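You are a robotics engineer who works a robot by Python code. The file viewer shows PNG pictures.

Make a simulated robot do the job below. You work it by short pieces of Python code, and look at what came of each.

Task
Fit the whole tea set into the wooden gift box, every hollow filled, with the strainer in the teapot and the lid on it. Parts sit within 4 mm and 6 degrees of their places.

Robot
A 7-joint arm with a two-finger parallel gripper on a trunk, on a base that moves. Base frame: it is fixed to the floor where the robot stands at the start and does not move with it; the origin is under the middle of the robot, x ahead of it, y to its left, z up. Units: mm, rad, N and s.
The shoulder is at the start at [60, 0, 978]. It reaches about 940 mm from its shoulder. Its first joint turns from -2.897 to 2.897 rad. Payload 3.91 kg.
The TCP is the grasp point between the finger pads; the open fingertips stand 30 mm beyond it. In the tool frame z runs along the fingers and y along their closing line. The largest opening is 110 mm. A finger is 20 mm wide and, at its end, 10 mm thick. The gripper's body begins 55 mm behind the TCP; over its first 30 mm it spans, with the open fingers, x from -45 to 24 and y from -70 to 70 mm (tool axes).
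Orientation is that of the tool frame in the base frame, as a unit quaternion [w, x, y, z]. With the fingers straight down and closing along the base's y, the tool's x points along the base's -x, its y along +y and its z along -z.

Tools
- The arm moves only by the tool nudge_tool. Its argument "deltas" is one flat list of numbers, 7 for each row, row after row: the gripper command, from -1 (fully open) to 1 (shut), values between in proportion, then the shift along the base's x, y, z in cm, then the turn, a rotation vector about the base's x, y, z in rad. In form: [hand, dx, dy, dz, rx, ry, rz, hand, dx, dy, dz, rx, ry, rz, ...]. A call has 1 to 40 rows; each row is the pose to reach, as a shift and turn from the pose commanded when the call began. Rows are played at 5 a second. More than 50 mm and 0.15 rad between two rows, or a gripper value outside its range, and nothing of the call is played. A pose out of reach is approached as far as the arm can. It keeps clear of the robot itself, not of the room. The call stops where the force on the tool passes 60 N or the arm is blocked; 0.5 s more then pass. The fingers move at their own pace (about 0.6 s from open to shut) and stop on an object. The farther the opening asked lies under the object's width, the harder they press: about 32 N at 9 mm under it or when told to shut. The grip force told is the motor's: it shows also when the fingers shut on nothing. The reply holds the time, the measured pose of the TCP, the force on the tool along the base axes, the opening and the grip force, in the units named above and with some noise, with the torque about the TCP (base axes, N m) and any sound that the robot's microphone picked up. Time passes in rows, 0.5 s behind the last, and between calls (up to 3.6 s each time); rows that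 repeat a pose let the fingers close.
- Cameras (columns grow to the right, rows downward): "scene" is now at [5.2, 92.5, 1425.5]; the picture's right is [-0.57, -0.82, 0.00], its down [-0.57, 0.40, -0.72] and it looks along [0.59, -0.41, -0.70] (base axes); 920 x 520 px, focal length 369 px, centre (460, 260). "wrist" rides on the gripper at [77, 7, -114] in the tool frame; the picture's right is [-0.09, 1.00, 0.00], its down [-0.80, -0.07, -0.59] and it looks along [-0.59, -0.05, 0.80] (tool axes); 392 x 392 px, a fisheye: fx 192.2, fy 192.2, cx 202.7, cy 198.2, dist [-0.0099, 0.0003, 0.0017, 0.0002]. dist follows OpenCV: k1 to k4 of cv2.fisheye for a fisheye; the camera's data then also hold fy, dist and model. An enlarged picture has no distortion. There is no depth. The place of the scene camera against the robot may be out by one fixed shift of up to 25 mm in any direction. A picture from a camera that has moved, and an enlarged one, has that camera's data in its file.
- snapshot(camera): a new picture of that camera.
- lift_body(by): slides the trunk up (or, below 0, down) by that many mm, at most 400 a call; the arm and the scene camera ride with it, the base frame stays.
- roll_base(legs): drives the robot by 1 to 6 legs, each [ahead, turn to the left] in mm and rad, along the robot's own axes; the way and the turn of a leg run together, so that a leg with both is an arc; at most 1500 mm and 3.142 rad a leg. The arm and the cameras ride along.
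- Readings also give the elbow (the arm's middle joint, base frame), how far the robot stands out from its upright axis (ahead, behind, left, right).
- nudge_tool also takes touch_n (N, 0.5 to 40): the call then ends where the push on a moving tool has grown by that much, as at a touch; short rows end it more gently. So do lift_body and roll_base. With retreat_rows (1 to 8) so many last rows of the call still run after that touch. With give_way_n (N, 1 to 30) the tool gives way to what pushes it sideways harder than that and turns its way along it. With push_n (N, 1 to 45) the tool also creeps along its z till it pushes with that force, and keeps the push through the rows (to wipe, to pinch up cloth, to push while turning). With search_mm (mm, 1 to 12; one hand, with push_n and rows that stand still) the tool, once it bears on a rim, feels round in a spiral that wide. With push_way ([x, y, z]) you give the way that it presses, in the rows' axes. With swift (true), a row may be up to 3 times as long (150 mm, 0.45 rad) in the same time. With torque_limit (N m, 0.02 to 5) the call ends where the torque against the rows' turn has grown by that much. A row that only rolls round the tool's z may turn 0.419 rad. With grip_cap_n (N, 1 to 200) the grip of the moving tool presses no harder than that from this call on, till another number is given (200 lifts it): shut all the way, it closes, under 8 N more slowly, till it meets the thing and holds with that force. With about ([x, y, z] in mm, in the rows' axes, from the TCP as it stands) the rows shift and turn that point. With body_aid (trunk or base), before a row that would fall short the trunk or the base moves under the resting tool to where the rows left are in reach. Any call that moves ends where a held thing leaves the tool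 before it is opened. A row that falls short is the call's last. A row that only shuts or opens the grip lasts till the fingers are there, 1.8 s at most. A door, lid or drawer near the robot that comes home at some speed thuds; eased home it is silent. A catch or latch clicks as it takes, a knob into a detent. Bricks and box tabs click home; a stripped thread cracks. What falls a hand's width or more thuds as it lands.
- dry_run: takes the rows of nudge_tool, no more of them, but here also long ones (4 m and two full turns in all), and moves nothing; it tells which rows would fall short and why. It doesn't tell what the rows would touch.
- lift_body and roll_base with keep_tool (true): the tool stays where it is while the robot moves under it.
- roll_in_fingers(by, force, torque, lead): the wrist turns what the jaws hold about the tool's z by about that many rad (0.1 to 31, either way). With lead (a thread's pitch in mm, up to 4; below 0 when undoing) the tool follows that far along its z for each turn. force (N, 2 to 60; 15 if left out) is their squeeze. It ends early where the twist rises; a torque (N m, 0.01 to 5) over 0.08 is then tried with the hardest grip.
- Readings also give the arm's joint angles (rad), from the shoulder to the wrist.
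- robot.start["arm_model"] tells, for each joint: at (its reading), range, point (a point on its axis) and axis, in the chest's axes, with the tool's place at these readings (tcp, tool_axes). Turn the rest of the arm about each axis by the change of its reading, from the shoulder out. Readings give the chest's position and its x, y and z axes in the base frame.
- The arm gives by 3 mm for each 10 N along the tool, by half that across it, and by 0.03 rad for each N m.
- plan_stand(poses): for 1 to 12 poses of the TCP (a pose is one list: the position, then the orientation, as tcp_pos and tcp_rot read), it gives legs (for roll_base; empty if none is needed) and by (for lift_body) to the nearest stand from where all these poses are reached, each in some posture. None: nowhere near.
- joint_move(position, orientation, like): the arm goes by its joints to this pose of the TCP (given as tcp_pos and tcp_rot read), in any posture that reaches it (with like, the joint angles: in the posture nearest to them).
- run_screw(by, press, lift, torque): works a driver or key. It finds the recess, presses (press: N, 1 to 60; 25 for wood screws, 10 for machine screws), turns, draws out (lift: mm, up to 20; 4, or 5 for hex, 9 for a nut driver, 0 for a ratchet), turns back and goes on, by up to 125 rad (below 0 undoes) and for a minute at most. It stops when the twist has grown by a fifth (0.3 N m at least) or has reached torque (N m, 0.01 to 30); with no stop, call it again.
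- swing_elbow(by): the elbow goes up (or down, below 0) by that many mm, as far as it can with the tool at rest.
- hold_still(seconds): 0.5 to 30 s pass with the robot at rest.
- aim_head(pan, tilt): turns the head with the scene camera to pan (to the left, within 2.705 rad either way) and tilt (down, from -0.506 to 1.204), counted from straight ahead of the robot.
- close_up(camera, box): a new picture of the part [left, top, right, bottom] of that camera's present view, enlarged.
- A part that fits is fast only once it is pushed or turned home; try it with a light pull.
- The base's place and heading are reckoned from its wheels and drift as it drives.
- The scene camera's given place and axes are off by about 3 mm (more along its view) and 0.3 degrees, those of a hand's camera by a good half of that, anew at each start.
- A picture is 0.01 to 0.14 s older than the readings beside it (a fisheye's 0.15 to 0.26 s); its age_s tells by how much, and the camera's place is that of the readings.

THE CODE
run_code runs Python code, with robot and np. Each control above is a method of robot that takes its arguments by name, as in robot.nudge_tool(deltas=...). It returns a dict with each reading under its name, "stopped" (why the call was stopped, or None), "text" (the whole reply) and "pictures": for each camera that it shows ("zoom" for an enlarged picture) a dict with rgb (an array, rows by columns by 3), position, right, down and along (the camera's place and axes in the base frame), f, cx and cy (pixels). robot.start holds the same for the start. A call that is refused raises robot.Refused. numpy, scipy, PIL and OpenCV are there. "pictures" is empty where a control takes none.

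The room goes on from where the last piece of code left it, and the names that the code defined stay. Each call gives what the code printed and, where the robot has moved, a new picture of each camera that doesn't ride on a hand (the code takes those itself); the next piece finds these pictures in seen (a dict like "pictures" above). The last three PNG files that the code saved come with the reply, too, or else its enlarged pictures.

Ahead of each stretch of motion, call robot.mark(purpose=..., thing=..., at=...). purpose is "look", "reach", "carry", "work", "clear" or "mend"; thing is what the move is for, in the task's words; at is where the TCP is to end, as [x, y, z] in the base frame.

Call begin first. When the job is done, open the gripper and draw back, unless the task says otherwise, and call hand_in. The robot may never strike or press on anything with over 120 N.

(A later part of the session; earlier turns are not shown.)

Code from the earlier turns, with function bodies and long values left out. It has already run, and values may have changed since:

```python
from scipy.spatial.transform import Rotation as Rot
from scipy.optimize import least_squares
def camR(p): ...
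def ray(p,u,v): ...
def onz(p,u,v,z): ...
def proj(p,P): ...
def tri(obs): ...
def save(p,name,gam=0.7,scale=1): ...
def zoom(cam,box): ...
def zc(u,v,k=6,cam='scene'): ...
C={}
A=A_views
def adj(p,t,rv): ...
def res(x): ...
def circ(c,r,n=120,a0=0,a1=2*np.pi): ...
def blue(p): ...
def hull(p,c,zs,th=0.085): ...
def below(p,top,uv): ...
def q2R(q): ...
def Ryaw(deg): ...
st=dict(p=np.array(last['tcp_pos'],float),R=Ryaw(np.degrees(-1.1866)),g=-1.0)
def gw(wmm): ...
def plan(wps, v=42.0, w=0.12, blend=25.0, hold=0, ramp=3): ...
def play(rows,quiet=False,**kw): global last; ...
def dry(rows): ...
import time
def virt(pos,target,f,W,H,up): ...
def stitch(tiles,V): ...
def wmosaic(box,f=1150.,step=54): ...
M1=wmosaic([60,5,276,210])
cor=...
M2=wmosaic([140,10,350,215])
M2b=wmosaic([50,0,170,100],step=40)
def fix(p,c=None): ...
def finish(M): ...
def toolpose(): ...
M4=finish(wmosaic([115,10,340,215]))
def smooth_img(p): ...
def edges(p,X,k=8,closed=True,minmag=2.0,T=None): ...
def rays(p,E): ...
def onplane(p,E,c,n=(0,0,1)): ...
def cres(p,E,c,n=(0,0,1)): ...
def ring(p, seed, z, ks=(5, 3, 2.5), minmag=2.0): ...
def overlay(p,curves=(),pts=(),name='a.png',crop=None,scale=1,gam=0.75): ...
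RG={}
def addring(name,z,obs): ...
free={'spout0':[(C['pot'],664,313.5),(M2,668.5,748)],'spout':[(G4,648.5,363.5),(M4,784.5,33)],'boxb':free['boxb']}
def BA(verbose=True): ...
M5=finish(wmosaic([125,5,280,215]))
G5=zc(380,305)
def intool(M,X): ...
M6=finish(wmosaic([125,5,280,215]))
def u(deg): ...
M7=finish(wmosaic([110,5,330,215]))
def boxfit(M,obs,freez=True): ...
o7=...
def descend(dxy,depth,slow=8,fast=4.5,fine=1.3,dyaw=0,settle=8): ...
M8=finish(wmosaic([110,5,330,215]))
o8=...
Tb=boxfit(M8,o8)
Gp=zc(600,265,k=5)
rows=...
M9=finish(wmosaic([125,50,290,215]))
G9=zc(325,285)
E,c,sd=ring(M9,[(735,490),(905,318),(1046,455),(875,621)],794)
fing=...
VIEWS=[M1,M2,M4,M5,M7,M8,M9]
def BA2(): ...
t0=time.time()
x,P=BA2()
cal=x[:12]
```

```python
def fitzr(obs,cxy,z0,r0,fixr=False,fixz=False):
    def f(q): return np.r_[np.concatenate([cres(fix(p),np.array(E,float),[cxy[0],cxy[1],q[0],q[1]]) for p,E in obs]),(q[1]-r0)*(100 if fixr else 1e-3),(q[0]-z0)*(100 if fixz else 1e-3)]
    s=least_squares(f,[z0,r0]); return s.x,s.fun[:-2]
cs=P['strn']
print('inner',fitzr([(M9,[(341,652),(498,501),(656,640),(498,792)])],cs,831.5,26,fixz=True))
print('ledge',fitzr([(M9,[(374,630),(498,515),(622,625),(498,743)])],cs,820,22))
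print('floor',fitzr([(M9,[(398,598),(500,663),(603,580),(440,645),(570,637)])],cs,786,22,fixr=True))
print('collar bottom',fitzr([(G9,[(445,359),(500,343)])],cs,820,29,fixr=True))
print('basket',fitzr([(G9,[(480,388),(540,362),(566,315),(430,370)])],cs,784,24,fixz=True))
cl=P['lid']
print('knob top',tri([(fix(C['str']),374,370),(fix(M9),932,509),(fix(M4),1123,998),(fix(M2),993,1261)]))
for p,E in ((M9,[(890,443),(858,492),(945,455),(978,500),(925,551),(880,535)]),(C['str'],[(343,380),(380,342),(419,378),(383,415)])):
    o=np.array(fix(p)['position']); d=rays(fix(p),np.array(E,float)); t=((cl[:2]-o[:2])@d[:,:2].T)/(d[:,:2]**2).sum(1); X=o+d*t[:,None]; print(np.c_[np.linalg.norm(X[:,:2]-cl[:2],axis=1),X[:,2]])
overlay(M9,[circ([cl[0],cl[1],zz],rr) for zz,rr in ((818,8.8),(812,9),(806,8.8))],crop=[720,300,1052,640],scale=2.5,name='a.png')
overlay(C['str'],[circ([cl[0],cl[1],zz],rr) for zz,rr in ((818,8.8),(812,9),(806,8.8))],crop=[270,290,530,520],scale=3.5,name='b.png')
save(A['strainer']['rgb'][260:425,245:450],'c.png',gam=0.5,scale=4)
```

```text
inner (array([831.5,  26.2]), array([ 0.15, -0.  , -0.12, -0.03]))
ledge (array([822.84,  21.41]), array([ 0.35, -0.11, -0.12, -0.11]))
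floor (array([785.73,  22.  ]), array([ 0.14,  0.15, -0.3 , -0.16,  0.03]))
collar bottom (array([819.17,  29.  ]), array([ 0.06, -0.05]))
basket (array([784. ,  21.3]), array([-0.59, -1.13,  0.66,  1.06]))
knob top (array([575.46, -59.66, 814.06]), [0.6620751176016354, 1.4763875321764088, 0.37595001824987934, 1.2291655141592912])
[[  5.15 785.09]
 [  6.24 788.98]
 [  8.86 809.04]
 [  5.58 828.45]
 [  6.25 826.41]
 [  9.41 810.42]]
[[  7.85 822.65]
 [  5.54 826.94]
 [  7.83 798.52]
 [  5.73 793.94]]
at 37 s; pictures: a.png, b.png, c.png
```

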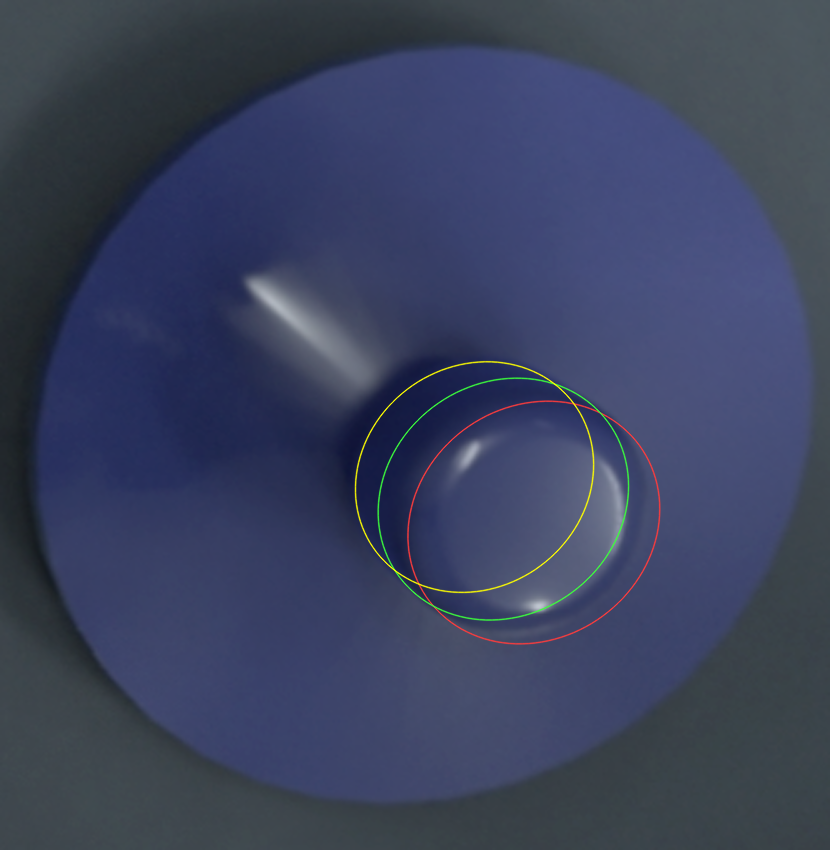

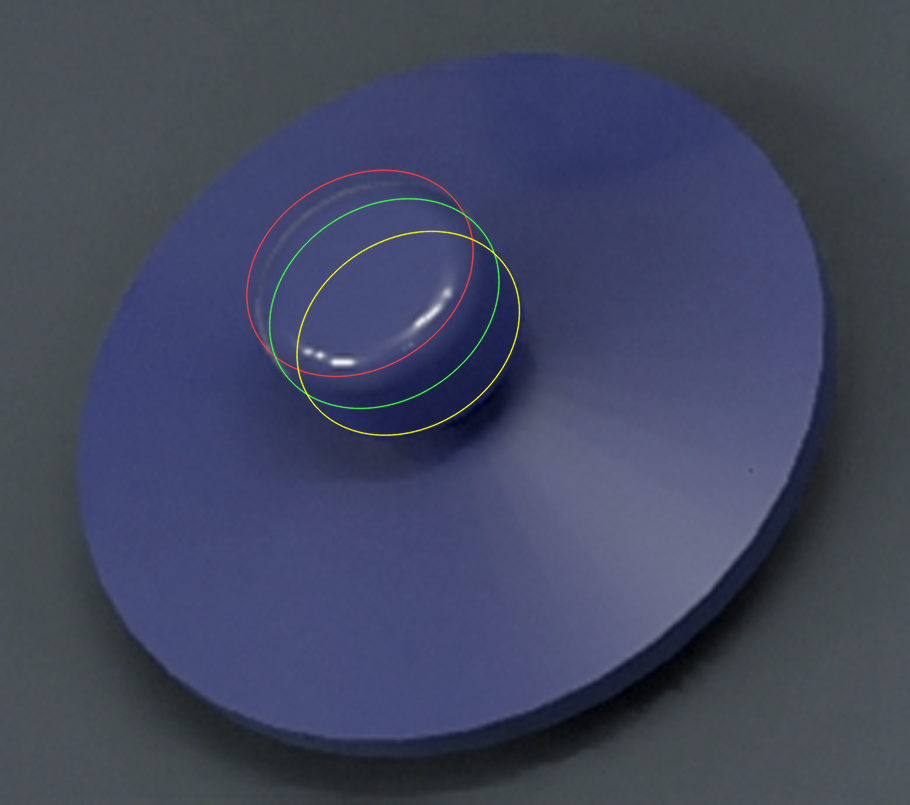

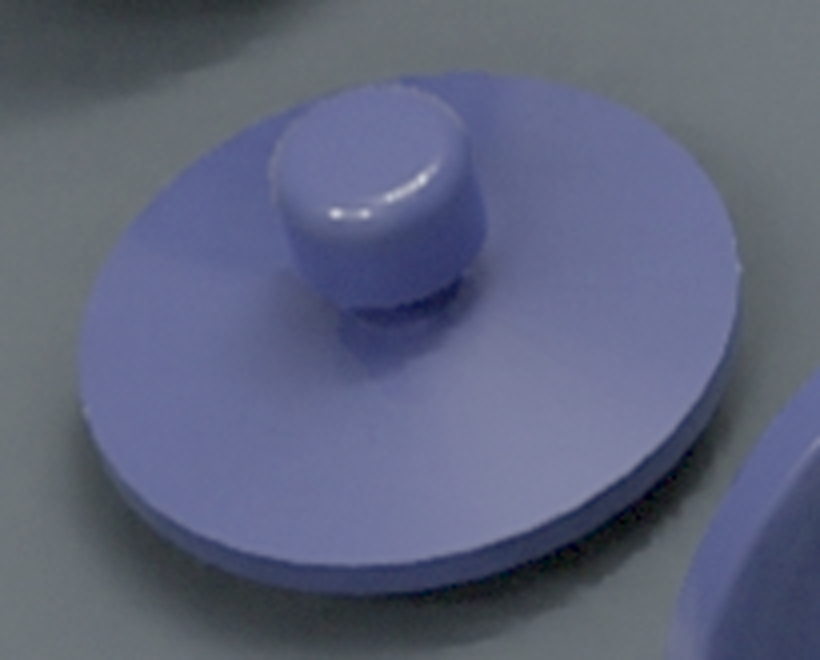

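```python
robot.mark(purpose="reach",thing="strainer",at=[651.4,-73.5,851])
r=play(plan([([651.4,-73.5,851],None,None)],v=18,ramp=2,hold=1))
M10=finish(wmosaic([140,100,265,220])); print(M10['tcp']); save(M10,'a.png',gam=0.7)
E,c,sd=ring(M10,[652.1,-73.4,29],831.5,ks=(9,5,3)); print(c,len(E),sd,intool(M10,[c[0],c[1],831.5]))
G10=zc(325,285); save(G10,'b.png',gam=0.6)
```

```text
clock: 37.8
tcp_pos: [651.1, -73.4, 851.9]
tcp_rot: [0.0, -0.569, 0.822, 0.002]
contact_force: [-0.2, 0.5, -0.1]
ft_torque: [-0.03, -0.01, 0.04]
gripper_width: 78.5
gripper_force: 0.0
joint angles: [-1.539, 0.948, 0.422, 1.134, -0.372, 1.131, -0.438]
elbow: [404.0, -295.4, 1169.0]
joints allow a turn about the tool's z of: [3.665, -2.793]
trunk travel left (down, up): [-423.0, 187.0]
robot x, y, heading: [80.3, -365.8, -1.188]
stands out: [250.0, 255.0, 699.0, 258.0]
chest position: [78.6, -368.4, 978.1]
chest axes: [[0.3748, -0.9271, 0.0], [0.9271, 0.3748, -0.0004], [0.0003, 0.0002, 1.0]]
head pan, tilt: [1.021, 0.981]
stops so far: 1
cmd [651.4 -73.5 851. ] rot err mrad [ 3.29  2.28 -2.04]
[651.44 -72.17 848.71]
[650.31 -74.52  28.17] 112 0.0468315870924937 [ 2.61  0.15 17.21]
at 38 s; pictures: scene, a.png, b.png
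```

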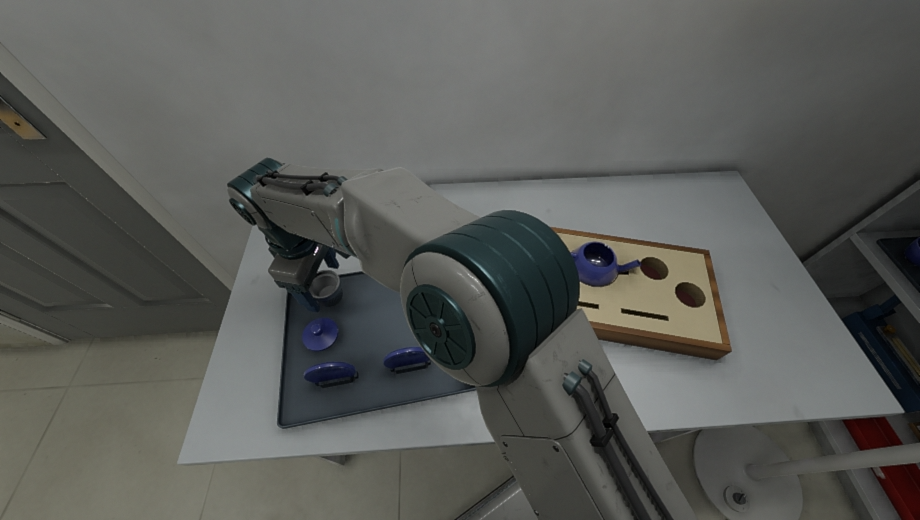

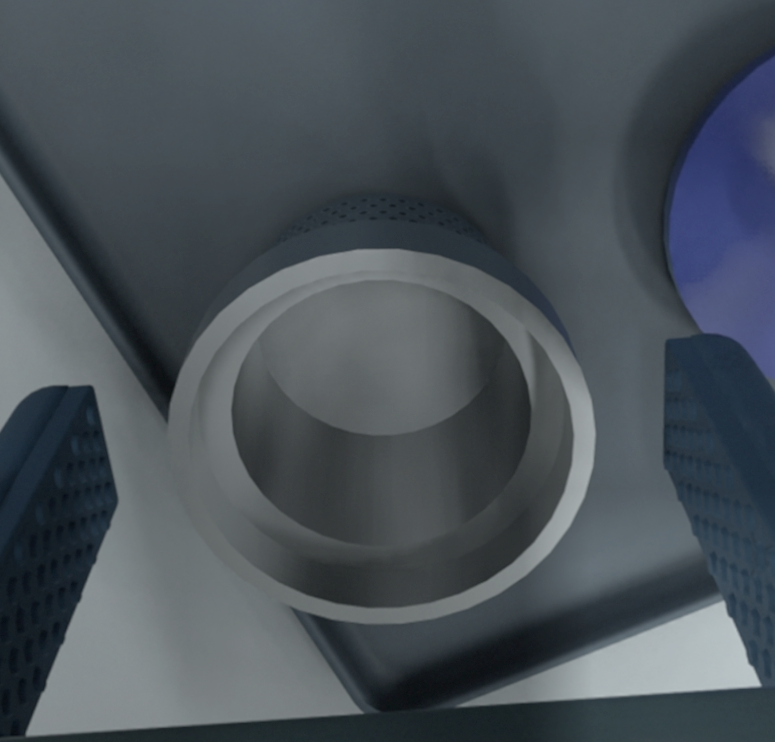

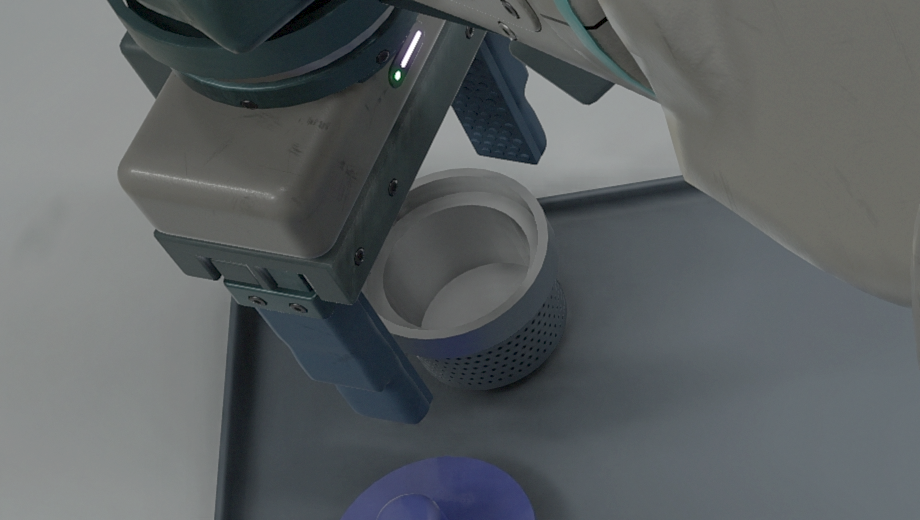

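```python
def ringR(p,seed,z,R,ks=(6,4,2.5),minmag=2.0):
    E,c,sd=ring(p,seed,z,ks=ks,minmag=minmag); o=np.array(fix(p)['position']); X=o+(np.array([c[0],c[1],z])-o)*R/c[2]
    return X,len(E),sd,E
Gq=zc(600,265); E,cm,sd=ring(Gq,[615.3,-561.5,26.6],855.3,ks=(8,4,3)); print('pot mouth',cm,len(E),sd); save(Gq,'c.png')
r=play([[1,0,0,-0.1,0,0,0],[1,0,0,-0.1,0,0,0]],grip_cap_n=20)
if 52<r['gripper_width']<60 and r['gripper_force']>12:
    robot.mark(purpose="carry",thing="strainer",at=[float(cm[0]),float(cm[1]),887])
    rows=plan([(st['p']+[0,0,100],None,None),([cm[0],cm[1],966],None,None),([cm[0],cm[1],942],None,None)],v=38,blend=40,hold=2)
    r=play(rows)
    M11=finish(wmosaic([120,30,320,220])); print(M11['tcp']); save(M11,'a.png',gam=0.7)
    G11=zc(610,255,k=5); save(G11,'b.png')
```

```text
pot mouth [ 615.93 -561.73   26.59] 118 0.11901150578163032
clock: 38.7
tcp_pos: [651.8, -73.4, 849.4]
tcp_rot: [0.0, -0.569, 0.822, 0.002]
contact_force: [-0.7, -0.4, 0.2]
ft_torque: [0.0, 0.04, -0.01]
gripper_width: 56.9
gripper_force: 1.8
joint angles: [-1.539, 0.949, 0.422, 1.133, -0.374, 1.133, -0.44]
elbow: [405.2, -295.9, 1171.3]
joints allow a turn about the tool's z of: [3.665, -2.793]
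trunk travel left (down, up): [-423.0, 187.0]
robot x, y, heading: [80.3, -365.8, -1.188]
stands out: [250.0, 255.0, 699.0, 258.0]
chest position: [78.6, -368.4, 978.0]
chest axes: [[0.3748, -0.9271, 0.0001], [0.9271, 0.3748, -0.0004], [0.0003, 0.0003, 1.0]]
head pan, tilt: [1.021, 0.981]
stops so far: 1
cmd [651.4 -73.5 850. ] rot err mrad [ 3.29  2.28 -2.04]
at 39 s; pictures: scene, c.png
```

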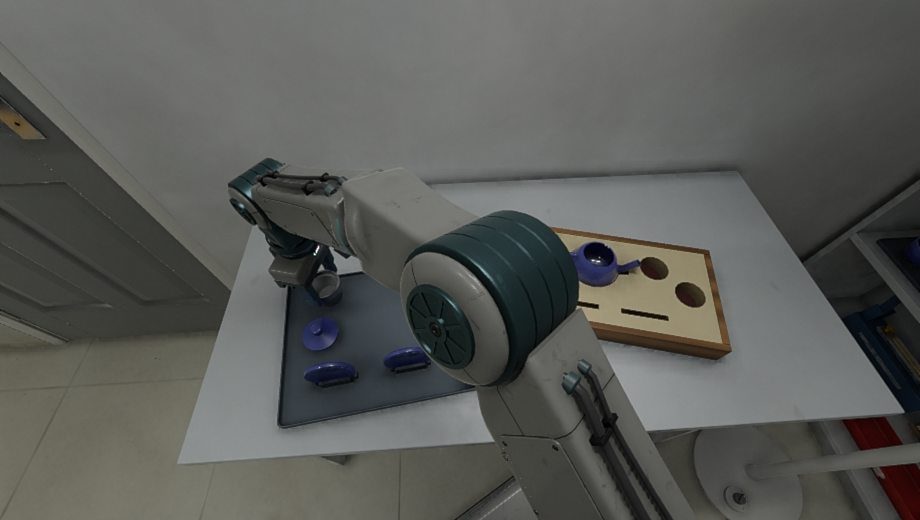

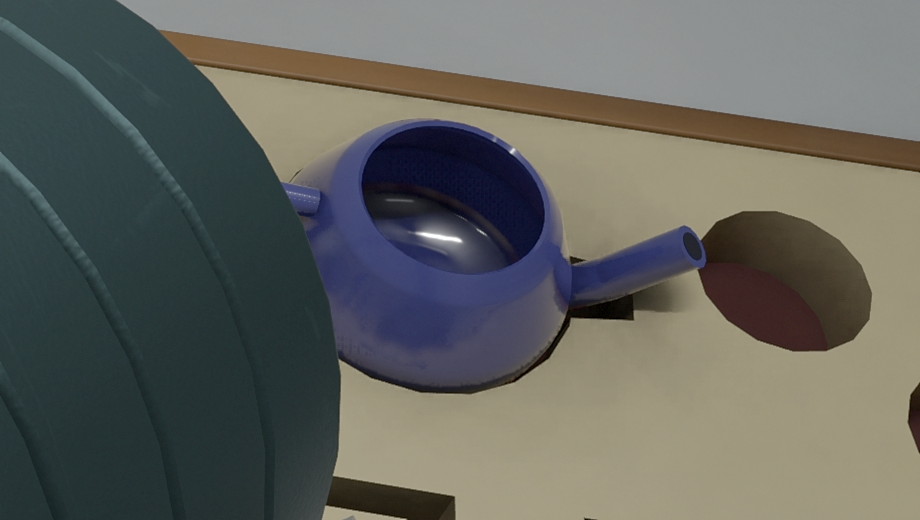

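```python
robot.mark(purpose="carry",thing="strainer",at=[float(cm[0]),float(cm[1]),887])
rows=plan([(st['p']+[0,0,100],None,None),([cm[0],cm[1],966],None,None),([cm[0],cm[1],942],None,None)],v=38,blend=40,hold=2)
rows=np.vstack([[[1,0,0,0,0,0,0]]*2,rows])
r=play(rows)
M11=finish(wmosaic([120,30,320,220])); print(M11['tcp']); save(M11,'a.png',gam=0.7)
G11=zc(610,255,k=5); save(G11,'b.png')
```

```text
clock: 43.2
tcp_pos: [615.4, -562.9, 942.9]
tcp_rot: [-0.003, -0.57, 0.822, 0.0]
contact_force: [-0.2, 0.0, 1.2]
mean force: [0.1, -0.2, -1.07]
ft_torque: [-0.03, 0.0, -0.01]
gripper_width: 56.7
gripper_force: 17.9
joint angles: [-0.618, 0.524, 0.428, 1.623, -0.246, 1.052, -1.281]
elbow: [295.8, -531.8, 1290.0]
joints allow a turn about the tool's z of: [5.236, -2.269]
trunk travel left (down, up): [-423.0, 187.0]
robot x, y, heading: [80.3, -365.8, -1.188]
stands out: [457.0, 255.0, 482.0, 258.0]
chest position: [78.4, -368.6, 978.1]
chest axes: [[0.3748, -0.9271, 0.0], [0.9271, 0.3748, -0.0001], [0.0001, 0.0001, 1.0]]
head pan, tilt: [1.021, 0.981]
stops so far: 1
cmd [ 615.93 -561.73  942.  ] rot err mrad [-3.42  4.93 -0.4 ]
[ 614.91 -560.62  942.34]
at 43 s; pictures: scene, a.png, b.png
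```

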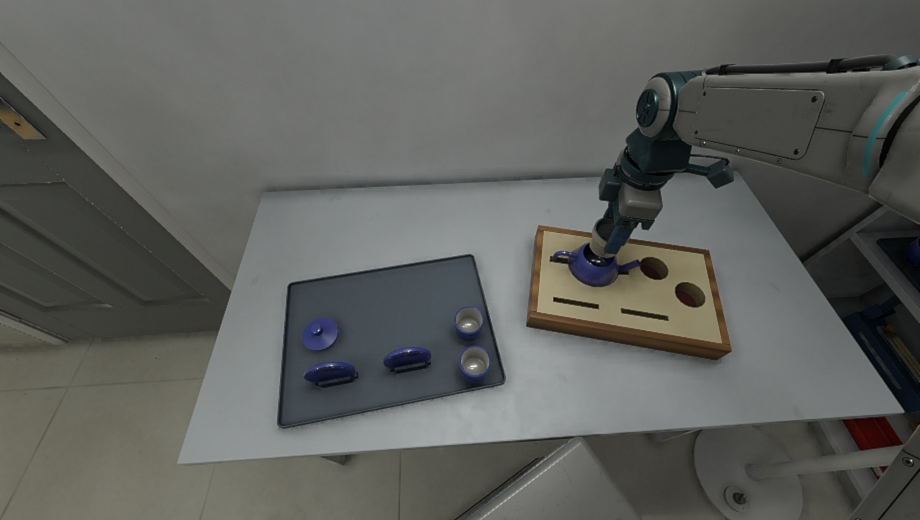

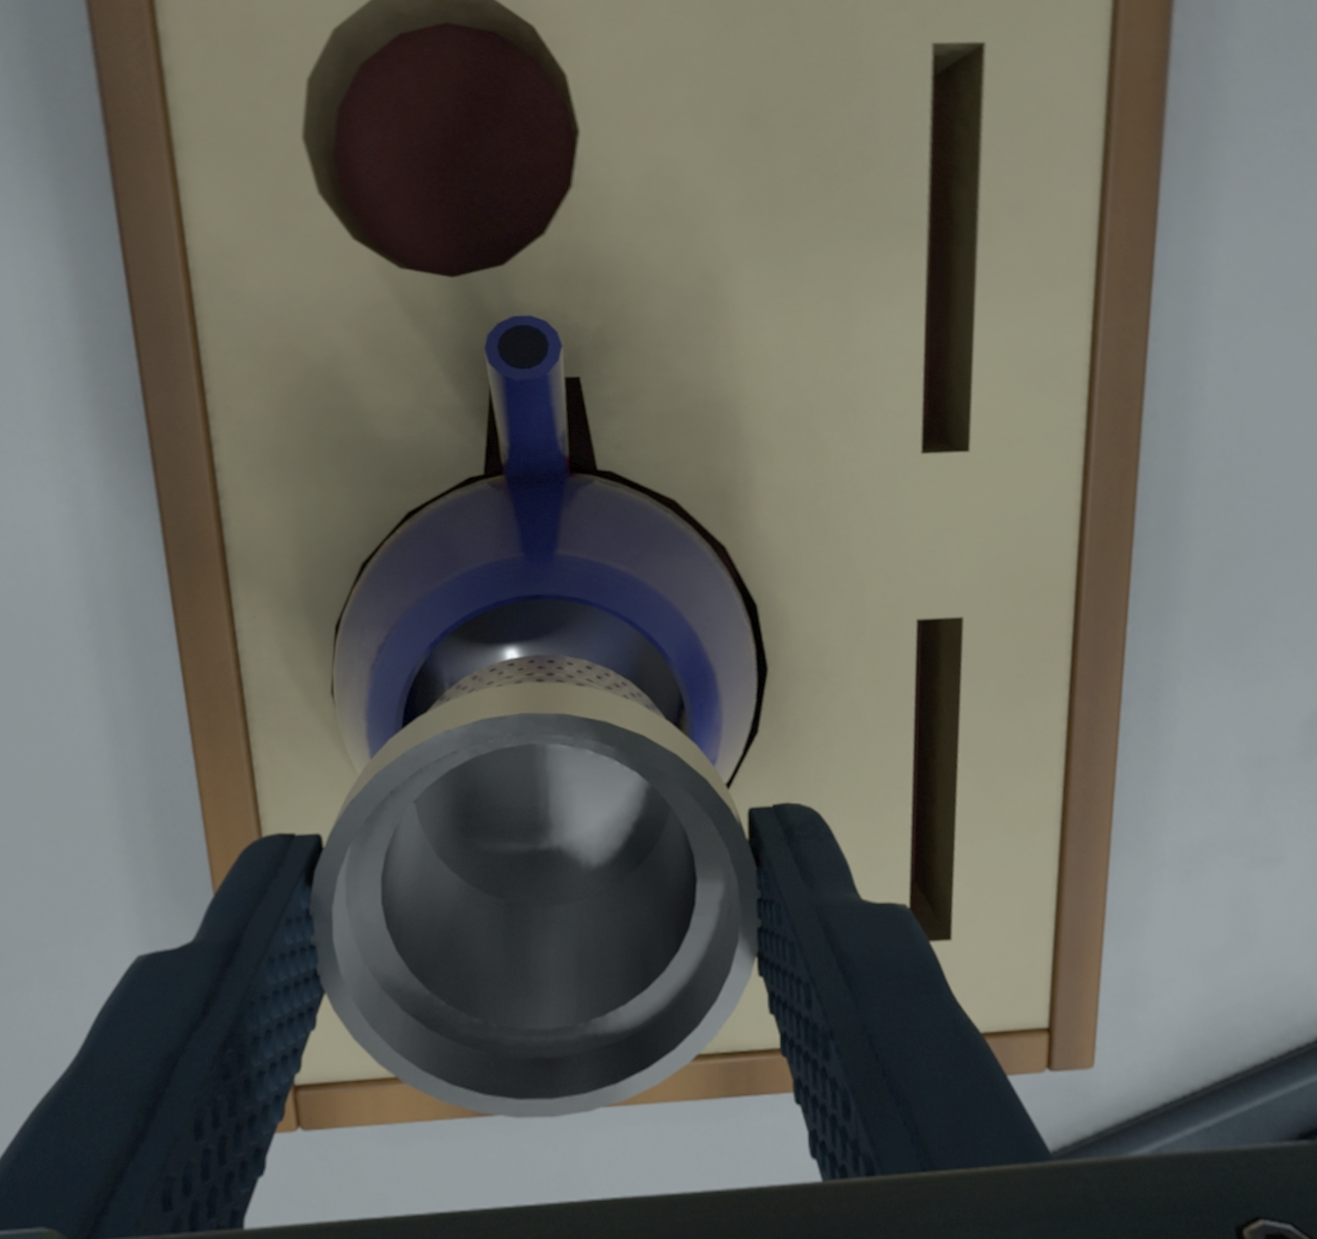

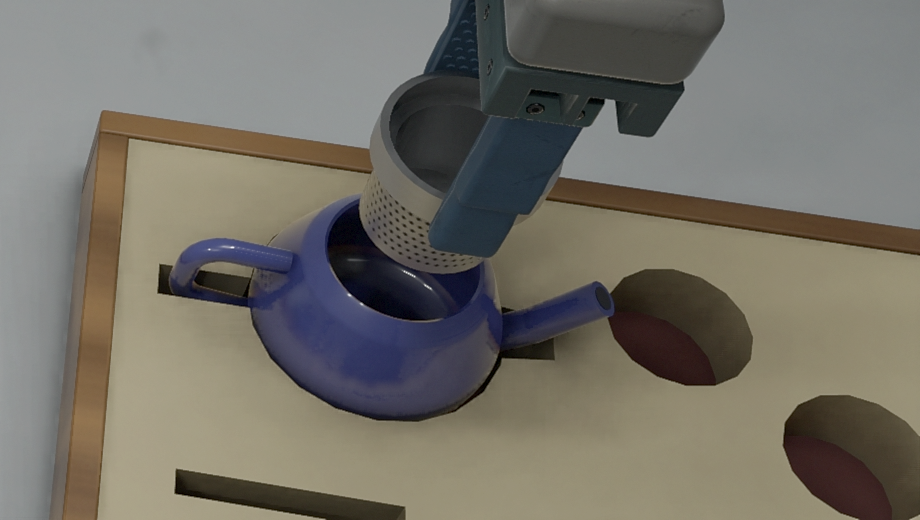

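```python
o11=dict(b=(951,939),c=(917,619.5),d=(963,617.5),e=(922,453),f=(969,451),g=(933,43.5),h=(985,42.5),BL=(297,1085),FL=(1049,1028),sp4=(580,377))
Tb=boxfit(M11,o11); mo=Tb([cm[0],cm[1],855.3]); print('mouth by box',mo)
E,c,sd=ring(M11,[(403,720),(440,640),(540,596),(640,633),(688,730)],mo[2],minmag=1); print('mouth direct',c,len(E),sd)
X,n,sd,E2=ringR(M11,[(313,910),(535,713),(758,905),(535,1117)],M11['tcp'][2]-19.5,29.0,minmag=1); print('strainer top',X,n,sd,intool(M11,X))
down=M11['Rt'][:,2]; print('axis',down*1000)
cur=[circ(X,29),circ(X+12.2*down,29),circ(X+47.5*down,24.3),circ(X+45.7*down,21.8)]
overlay(M11,cur,crop=[280,560,800,1140],scale=1.6,name='a.png')
Xs=X-(mo-[cm[0],cm[1],855.3])
overlay(G11,[circ(Xs,29),circ(Xs+12.2*down,29),circ(Xs+47.5*down,24.3),circ([cm[0],cm[1],855.3],26.6)],crop=[300,50,600,350],scale=3,name='b.png')
```

```text
box shift [-0.93  0.51 -0.6   0.07] res [ 0.63  0.27  0.62  0.    0.15 -0.04  0.39 -0.18  0.7   0.52  0.09 -0.45 -0.61  0.35 -0.74 -0.12 -0.78 -1.11 -0.47  0.61 -0.06]
mouth by box [ 615.01 -561.14  854.7 ]
mouth direct [ 614.37 -562.22   26.28] 94 0.20510509314163736
strainer top [ 614.72 -560.93  923.7 ] 115 0.07649559841092982 [ 0.27  0.02 18.64]
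axis [  -4.06   -3.19 -999.99]
at 43 s; pictures: a.png, b.png
```

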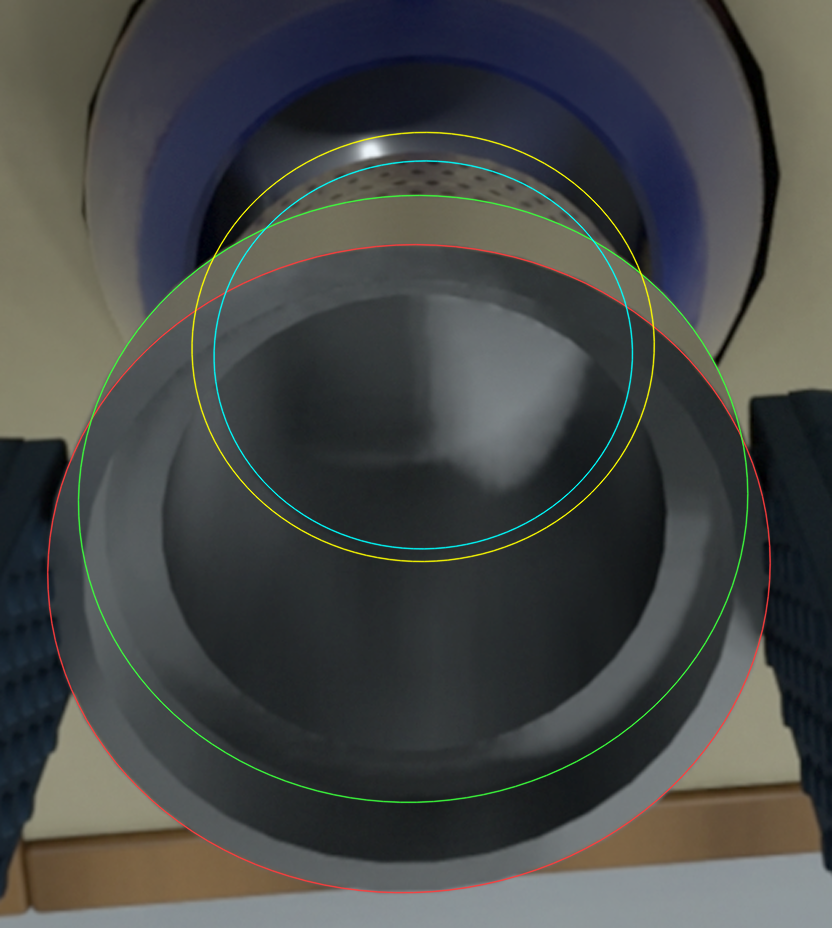

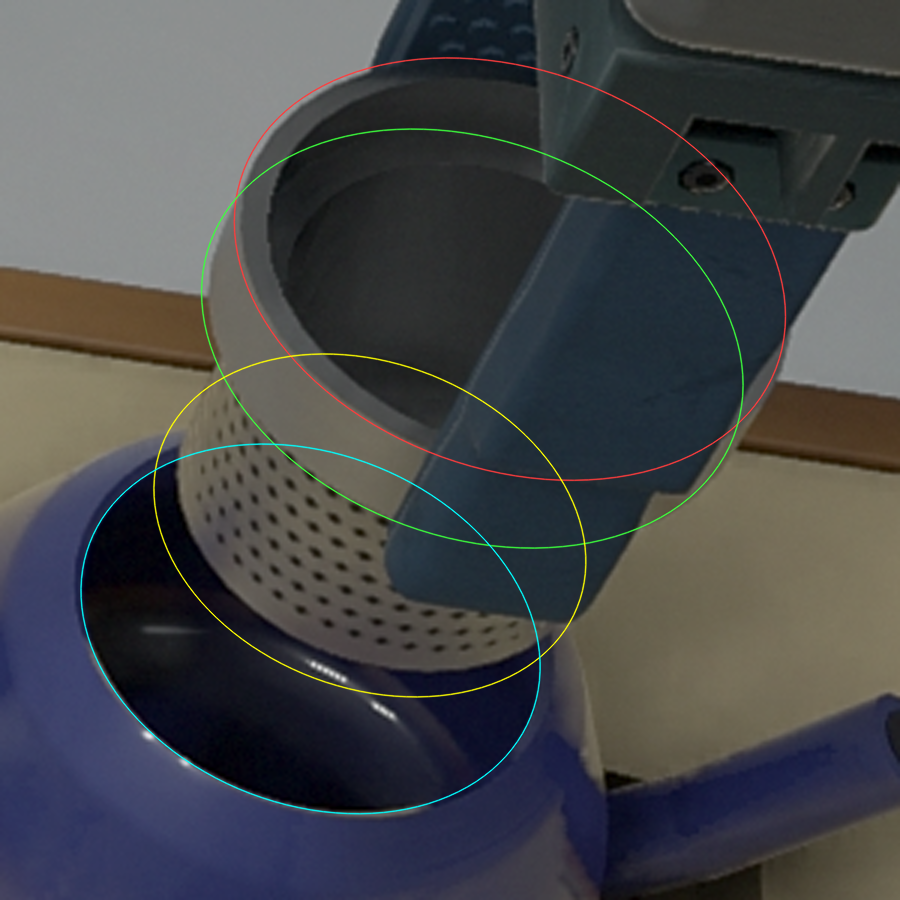

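```python
def touchdown(rows,**kw):
    p0=st['p'].copy(); Rr=st['R']; e=np.array(rows)[-1]
    r=play(rows,**kw)
    if r['stopped']:
        st['p']=np.r_[p0[:2]+e[1:3]*10,r['tcp_pos'][2]]; st['R']=Rot.from_rotvec(e[4:])*Rr
    print('rows',len(rows),'went down',p0[2]-r['tcp_pos'][2])
    return r
r=touchdown(descend([0.4,-0.2],60,slow=9,fast=5),touch_n=3)
G12=zc(602,262); save(G12,'b.png')
M12=finish(wmosaic([140,90,270,220])); save(M12,'a.png')
```

```text
clock: 47.2
tcp_pos: [616.8, -561.8, 886.8]
tcp_rot: [-0.003, -0.57, 0.822, 0.0]
contact_force: [0.9, -0.5, 1.5]
ft_torque: [0.01, 0.06, 0.0]
gripper_width: 56.7
gripper_force: 18.1
joint angles: [-0.653, 0.597, 0.38, 1.674, -0.269, 0.927, -1.262]
elbow: [317.8, -536.3, 1274.2]
joints allow a turn about the tool's z of: [5.236, -2.269]
trunk travel left (down, up): [-424.0, 186.0]
robot x, y, heading: [80.3, -365.8, -1.188]
stands out: [458.0, 255.0, 484.0, 258.0]
chest position: [78.5, -368.6, 978.1]
chest axes: [[0.3748, -0.9271, 0.0], [0.9271, 0.3748, -0.0002], [0.0002, 0.0, 1.0]]
head pan, tilt: [1.021, 0.981]
stops so far: 1
stopped in row 18: the force on the tool changed by as much as was asked; the commanded pose now lies on the row's line, as far along as the tool got
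cmd [ 616.8 -561.8  886.8] rot err mrad [0. 0. 0.]
rows 18 went down 55.200000000000045
at 47 s; pictures: scene, b.png, a.png
```

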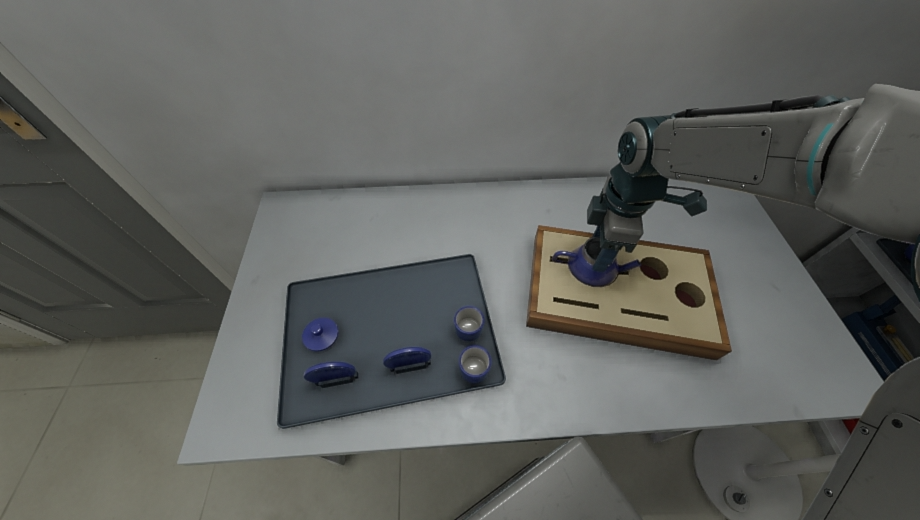

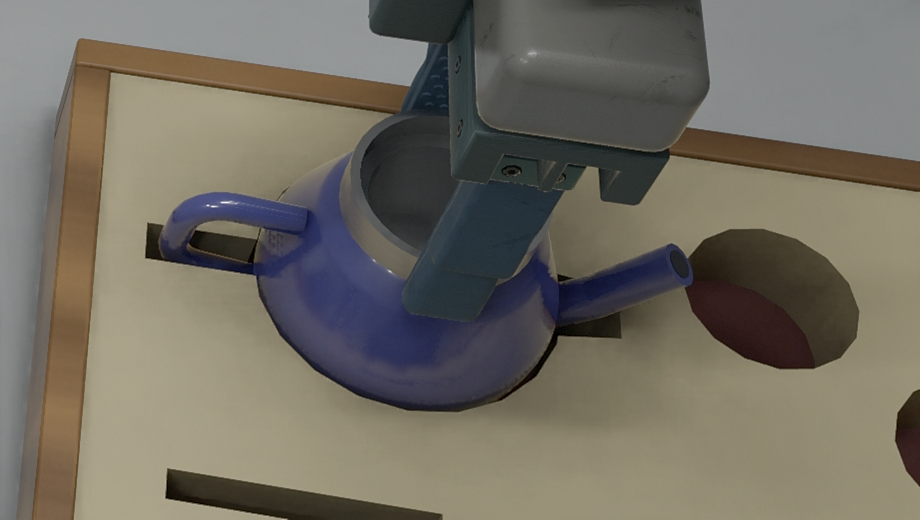

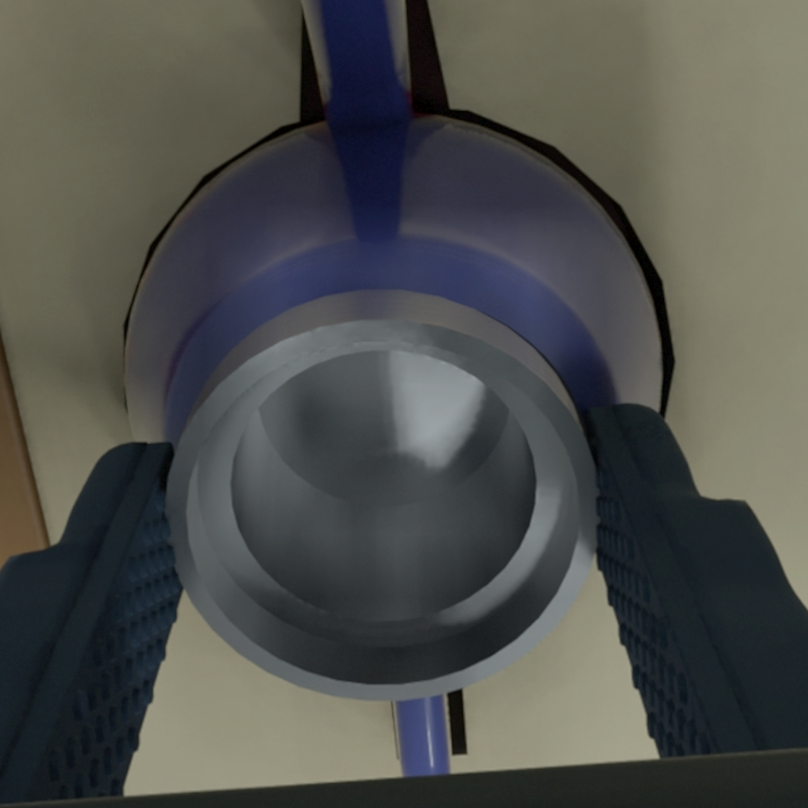

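```python
robot.mark(purpose="clear",thing="strainer",at=[616,-562,925])
r=play([[gw(74),0,0,0,0,0,0]],quiet=True); print(r['gripper_width'],r['contact_force'])
assert r['gripper_width']>66
robot.mark(purpose="reach",thing="lid",at=[574.9,-60.3,834])
rows=plan([(st['p']+[0,0,58],None,None),([575,-66,915],None,gw(38)),([574.9,-60.3,862],None,None)],v=42,blend=28,hold=2)
r=play(rows)
M13=finish(wmosaic([140,30,330,215])); print(M13['tcp']); save(M13,'a.png',gam=0.7)
X,n,sd,E=ringR(M13,[574.85,-60.25,30],794.6,30.02,ks=(14,6,3)); print('lid',X,n,sd,X-M13['tcp'],intool(M13,X))
G13=zc(325,335); save(G13,'b.png',gam=0.6)
Gq=zc(602,262); save(Gq,'c.png')
```

```text
73.7 [-0.8, -0.4, -0.5]
clock: 51.8
tcp_pos: [574.1, -58.4, 861.4]
tcp_rot: [-0.001, -0.568, 0.823, 0.0]
contact_force: [0.2, -0.6, 1.1]
mean force: [0.04, -0.19, 0.25]
ft_torque: [0.03, 0.0, -0.02]
gripper_width: 37.9
gripper_force: 0.0
joint angles: [-1.555, 0.799, 0.469, 1.415, -0.387, 1.021, -0.29]
elbow: [372.9, -303.4, 1220.3]
joints allow a turn about the tool's z of: [2.443, -3.142]
trunk travel left (down, up): [-424.0, 186.0]
robot x, y, heading: [80.3, -365.8, -1.188]
stands out: [250.0, 255.0, 633.0, 258.0]
chest position: [78.5, -368.5, 978.2]
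chest axes: [[0.3748, -0.9271, 0.0], [0.9271, 0.3748, -0.0003], [0.0002, 0.0001, 1.0]]
head pan, tilt: [1.021, 0.981]
stops so far: 1
cmd [574.9 -60.3 862. ] rot err mrad [-1.14  1.64 -4.82]
[575.6  -57.9  860.04]
lid [575.85 -59.4  794.19] 110 0.05906320411835923 [  0.25  -1.51 -65.85] [ 1.12 -0.91 65.86]
at 52 s; pictures: scene, a.png, b.png, c.png
```

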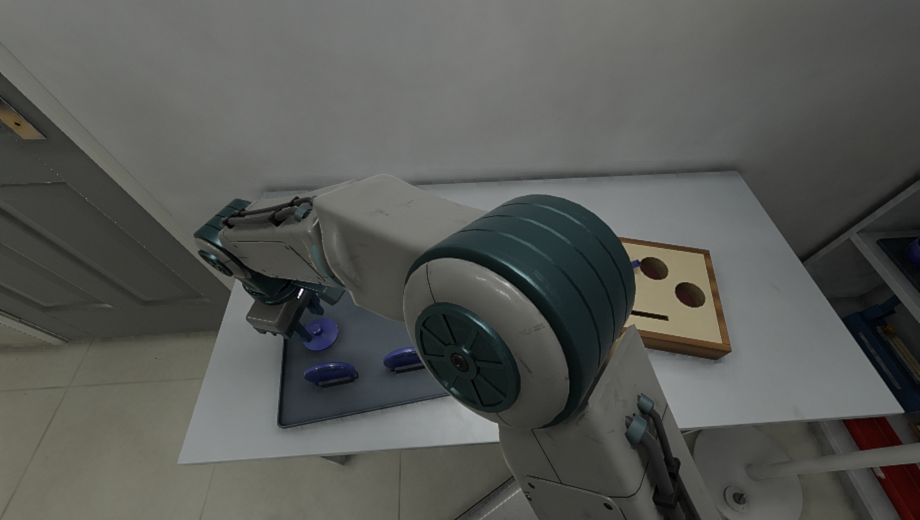

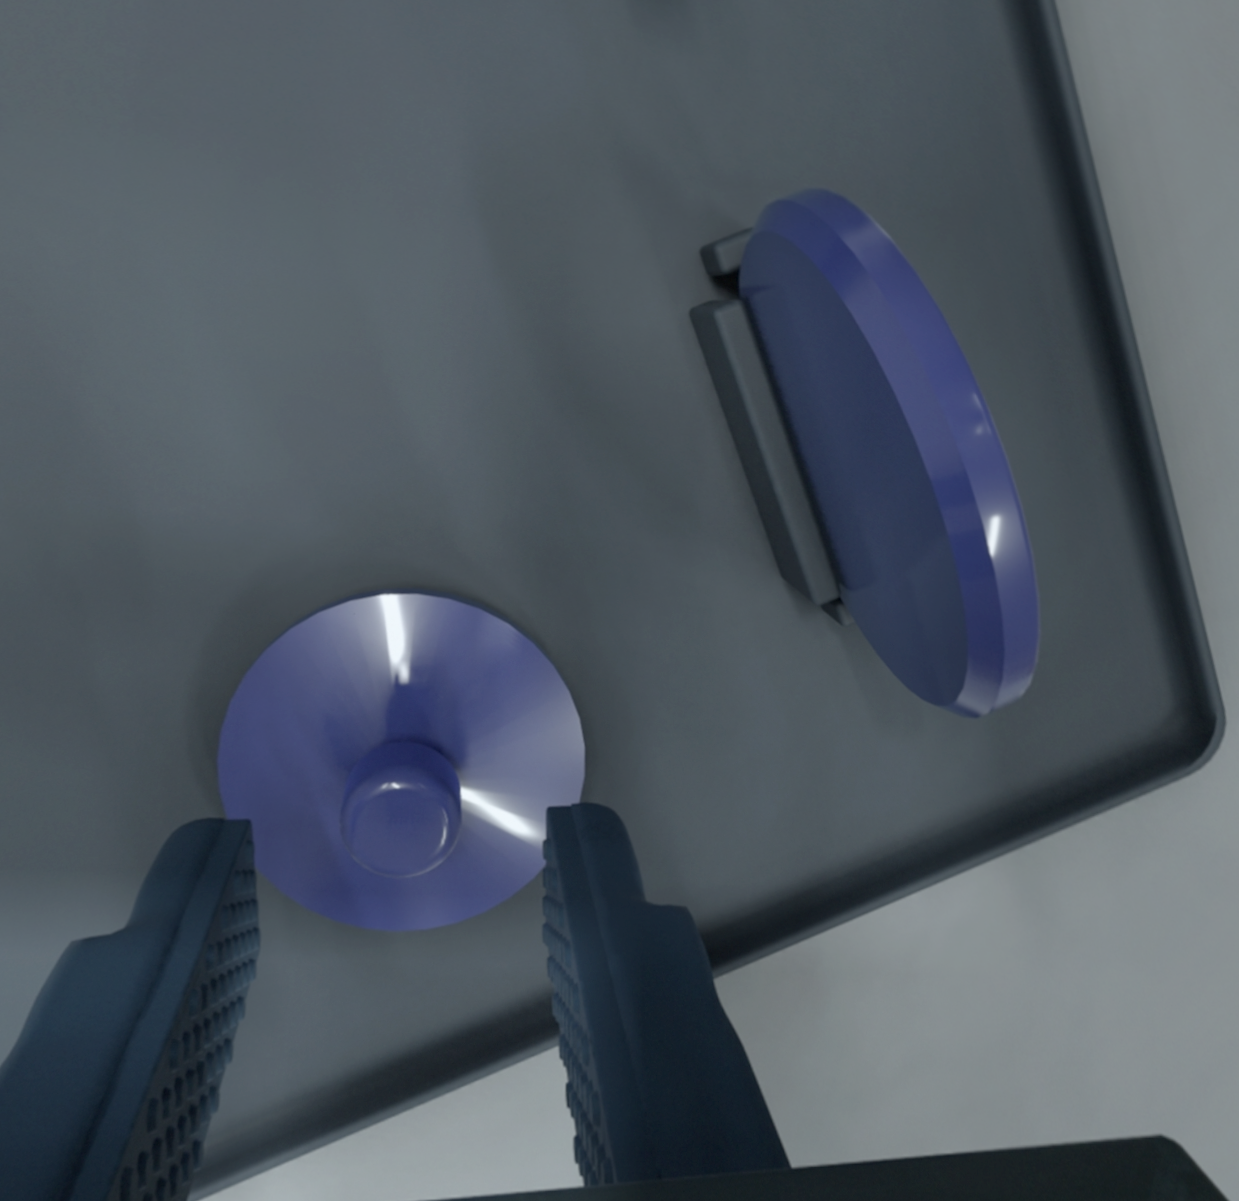

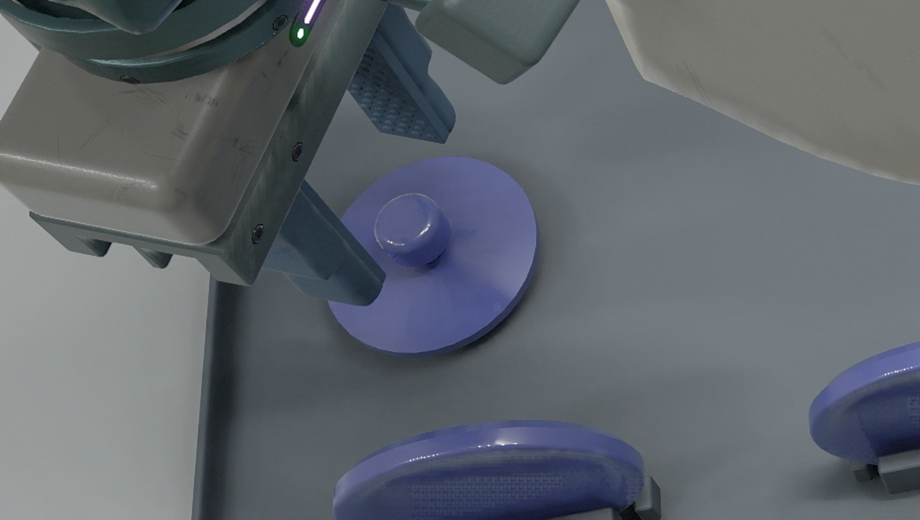

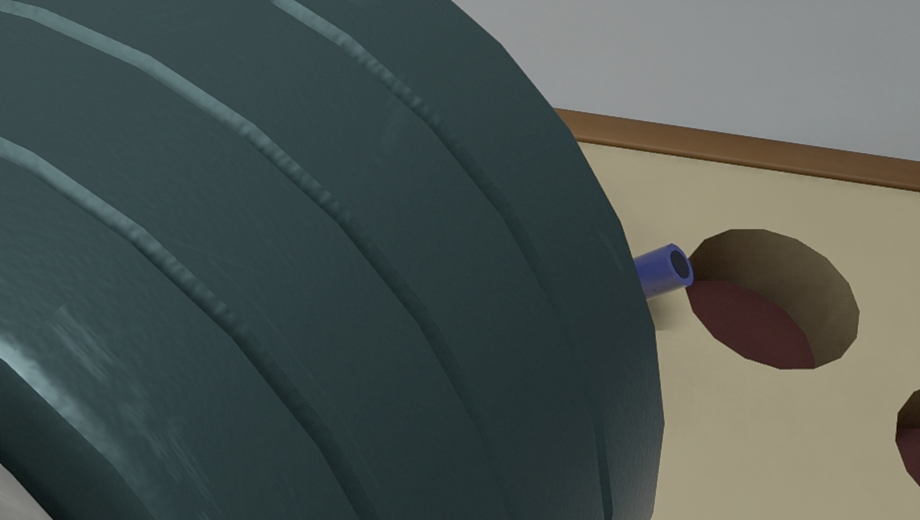

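```python
rows=plan([(st['p']+[0.2,-1.3,-26.5],None,None)],v=14,ramp=2,hold=1)
e=rows[-1].copy(); e[0]=1
r=play(np.vstack([rows,e,e,e]),grip_cap_n=22)
M14=finish(wmosaic([150,100,255,210])); X,n,sd,E=ringR(M14,[574.85,-60.25,30],794.6,30.02,ks=(16,6,3)); print('lid',X,n,sd,intool(M14,X)); save(M14,'c.png')
if 13<r['gripper_width']<20 and np.linalg.norm(intool(M14,X)[:2])<3:
    robot.mark(purpose="carry",thing="lid",at=[616.2,-561.9,910])
    rows=plan([(st['p']+[0,0,100],None,None),([616.2,-561.9,962],None,None),([616.2,-561.9,938],None,None)],v=38,blend=40,hold=2)
    if r['gripper_force']<12: rows=np.vstack([[[1,0,0,0,0,0,0]]*2,rows])
    r=play(rows)
    M15=finish(wmosaic([120,30,320,220])); print(M15['tcp']); save(M15,'a.png',gam=0.7)
    G15=zc(607,255); save(G15,'b.png')
```

```text
clock: 54.2
tcp_pos: [575.2, -61.1, 833.9]
tcp_rot: [-0.001, -0.569, 0.822, 0.0]
contact_force: [-0.7, -0.5, 0.3]
mean force: [-0.03, 0.18, 0.13]
ft_torque: [0.02, -0.02, -0.03]
gripper_width: 16.6
gripper_force: 18.8
joint angles: [-1.574, 0.826, 0.428, 1.436, -0.379, 0.965, -0.298]
elbow: [375.8, -294.9, 1213.4]
joints allow a turn about the tool's z of: [2.269, -3.142]
trunk travel left (down, up): [-424.0, 186.0]
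robot x, y, heading: [80.3, -365.8, -1.188]
stands out: [250.0, 255.0, 633.0, 258.0]
chest position: [78.5, -368.5, 978.0]
chest axes: [[0.3748, -0.9271, 0.0], [0.9271, 0.3748, -0.0002], [0.0002, 0.0001, 1.0]]
head pan, tilt: [1.021, 0.981]
stops so far: 1
cmd [575.1 -61.6 835.5] rot err mrad [-1.14  1.64 -2.04]
lid [574.87 -58.55 793.64] 92 0.05509580867711946 [-0.62  0.06 40.07]
clock: 58.4
tcp_pos: [616.5, -563.3, 938.0]
tcp_rot: [-0.001, -0.569, 0.822, 0.0]
contact_force: [-0.4, 0.3, 0.3]
mean force: [0.52, -0.18, -0.77]
ft_torque: [0.02, 0.01, 0.0]
gripper_width: 16.6
gripper_force: 19.2
joint angles: [-0.642, 0.529, 0.393, 1.623, -0.227, 1.038, -1.295]
elbow: [295.5, -527.8, 1291.0]
joints allow a turn about the tool's z of: [5.236, -2.269]
trunk travel left (down, up): [-424.0, 186.0]
robot x, y, heading: [80.3, -365.8, -1.188]
stands out: [458.0, 255.0, 483.0, 258.0]
chest position: [78.5, -368.6, 978.2]
chest axes: [[0.3748, -0.9271, -0.0001], [0.9271, 0.3748, -0.0002], [0.0002, 0.0, 1.0]]
head pan, tilt: [1.021, 0.981]
stops so far: 1
cmd [ 616.2 -561.9  938. ] rot err mrad [-1.14  1.64 -2.04]
[ 616.47 -560.27  935.87]
at 58 s; pictures: scene, c.png, a.png, b.png
```

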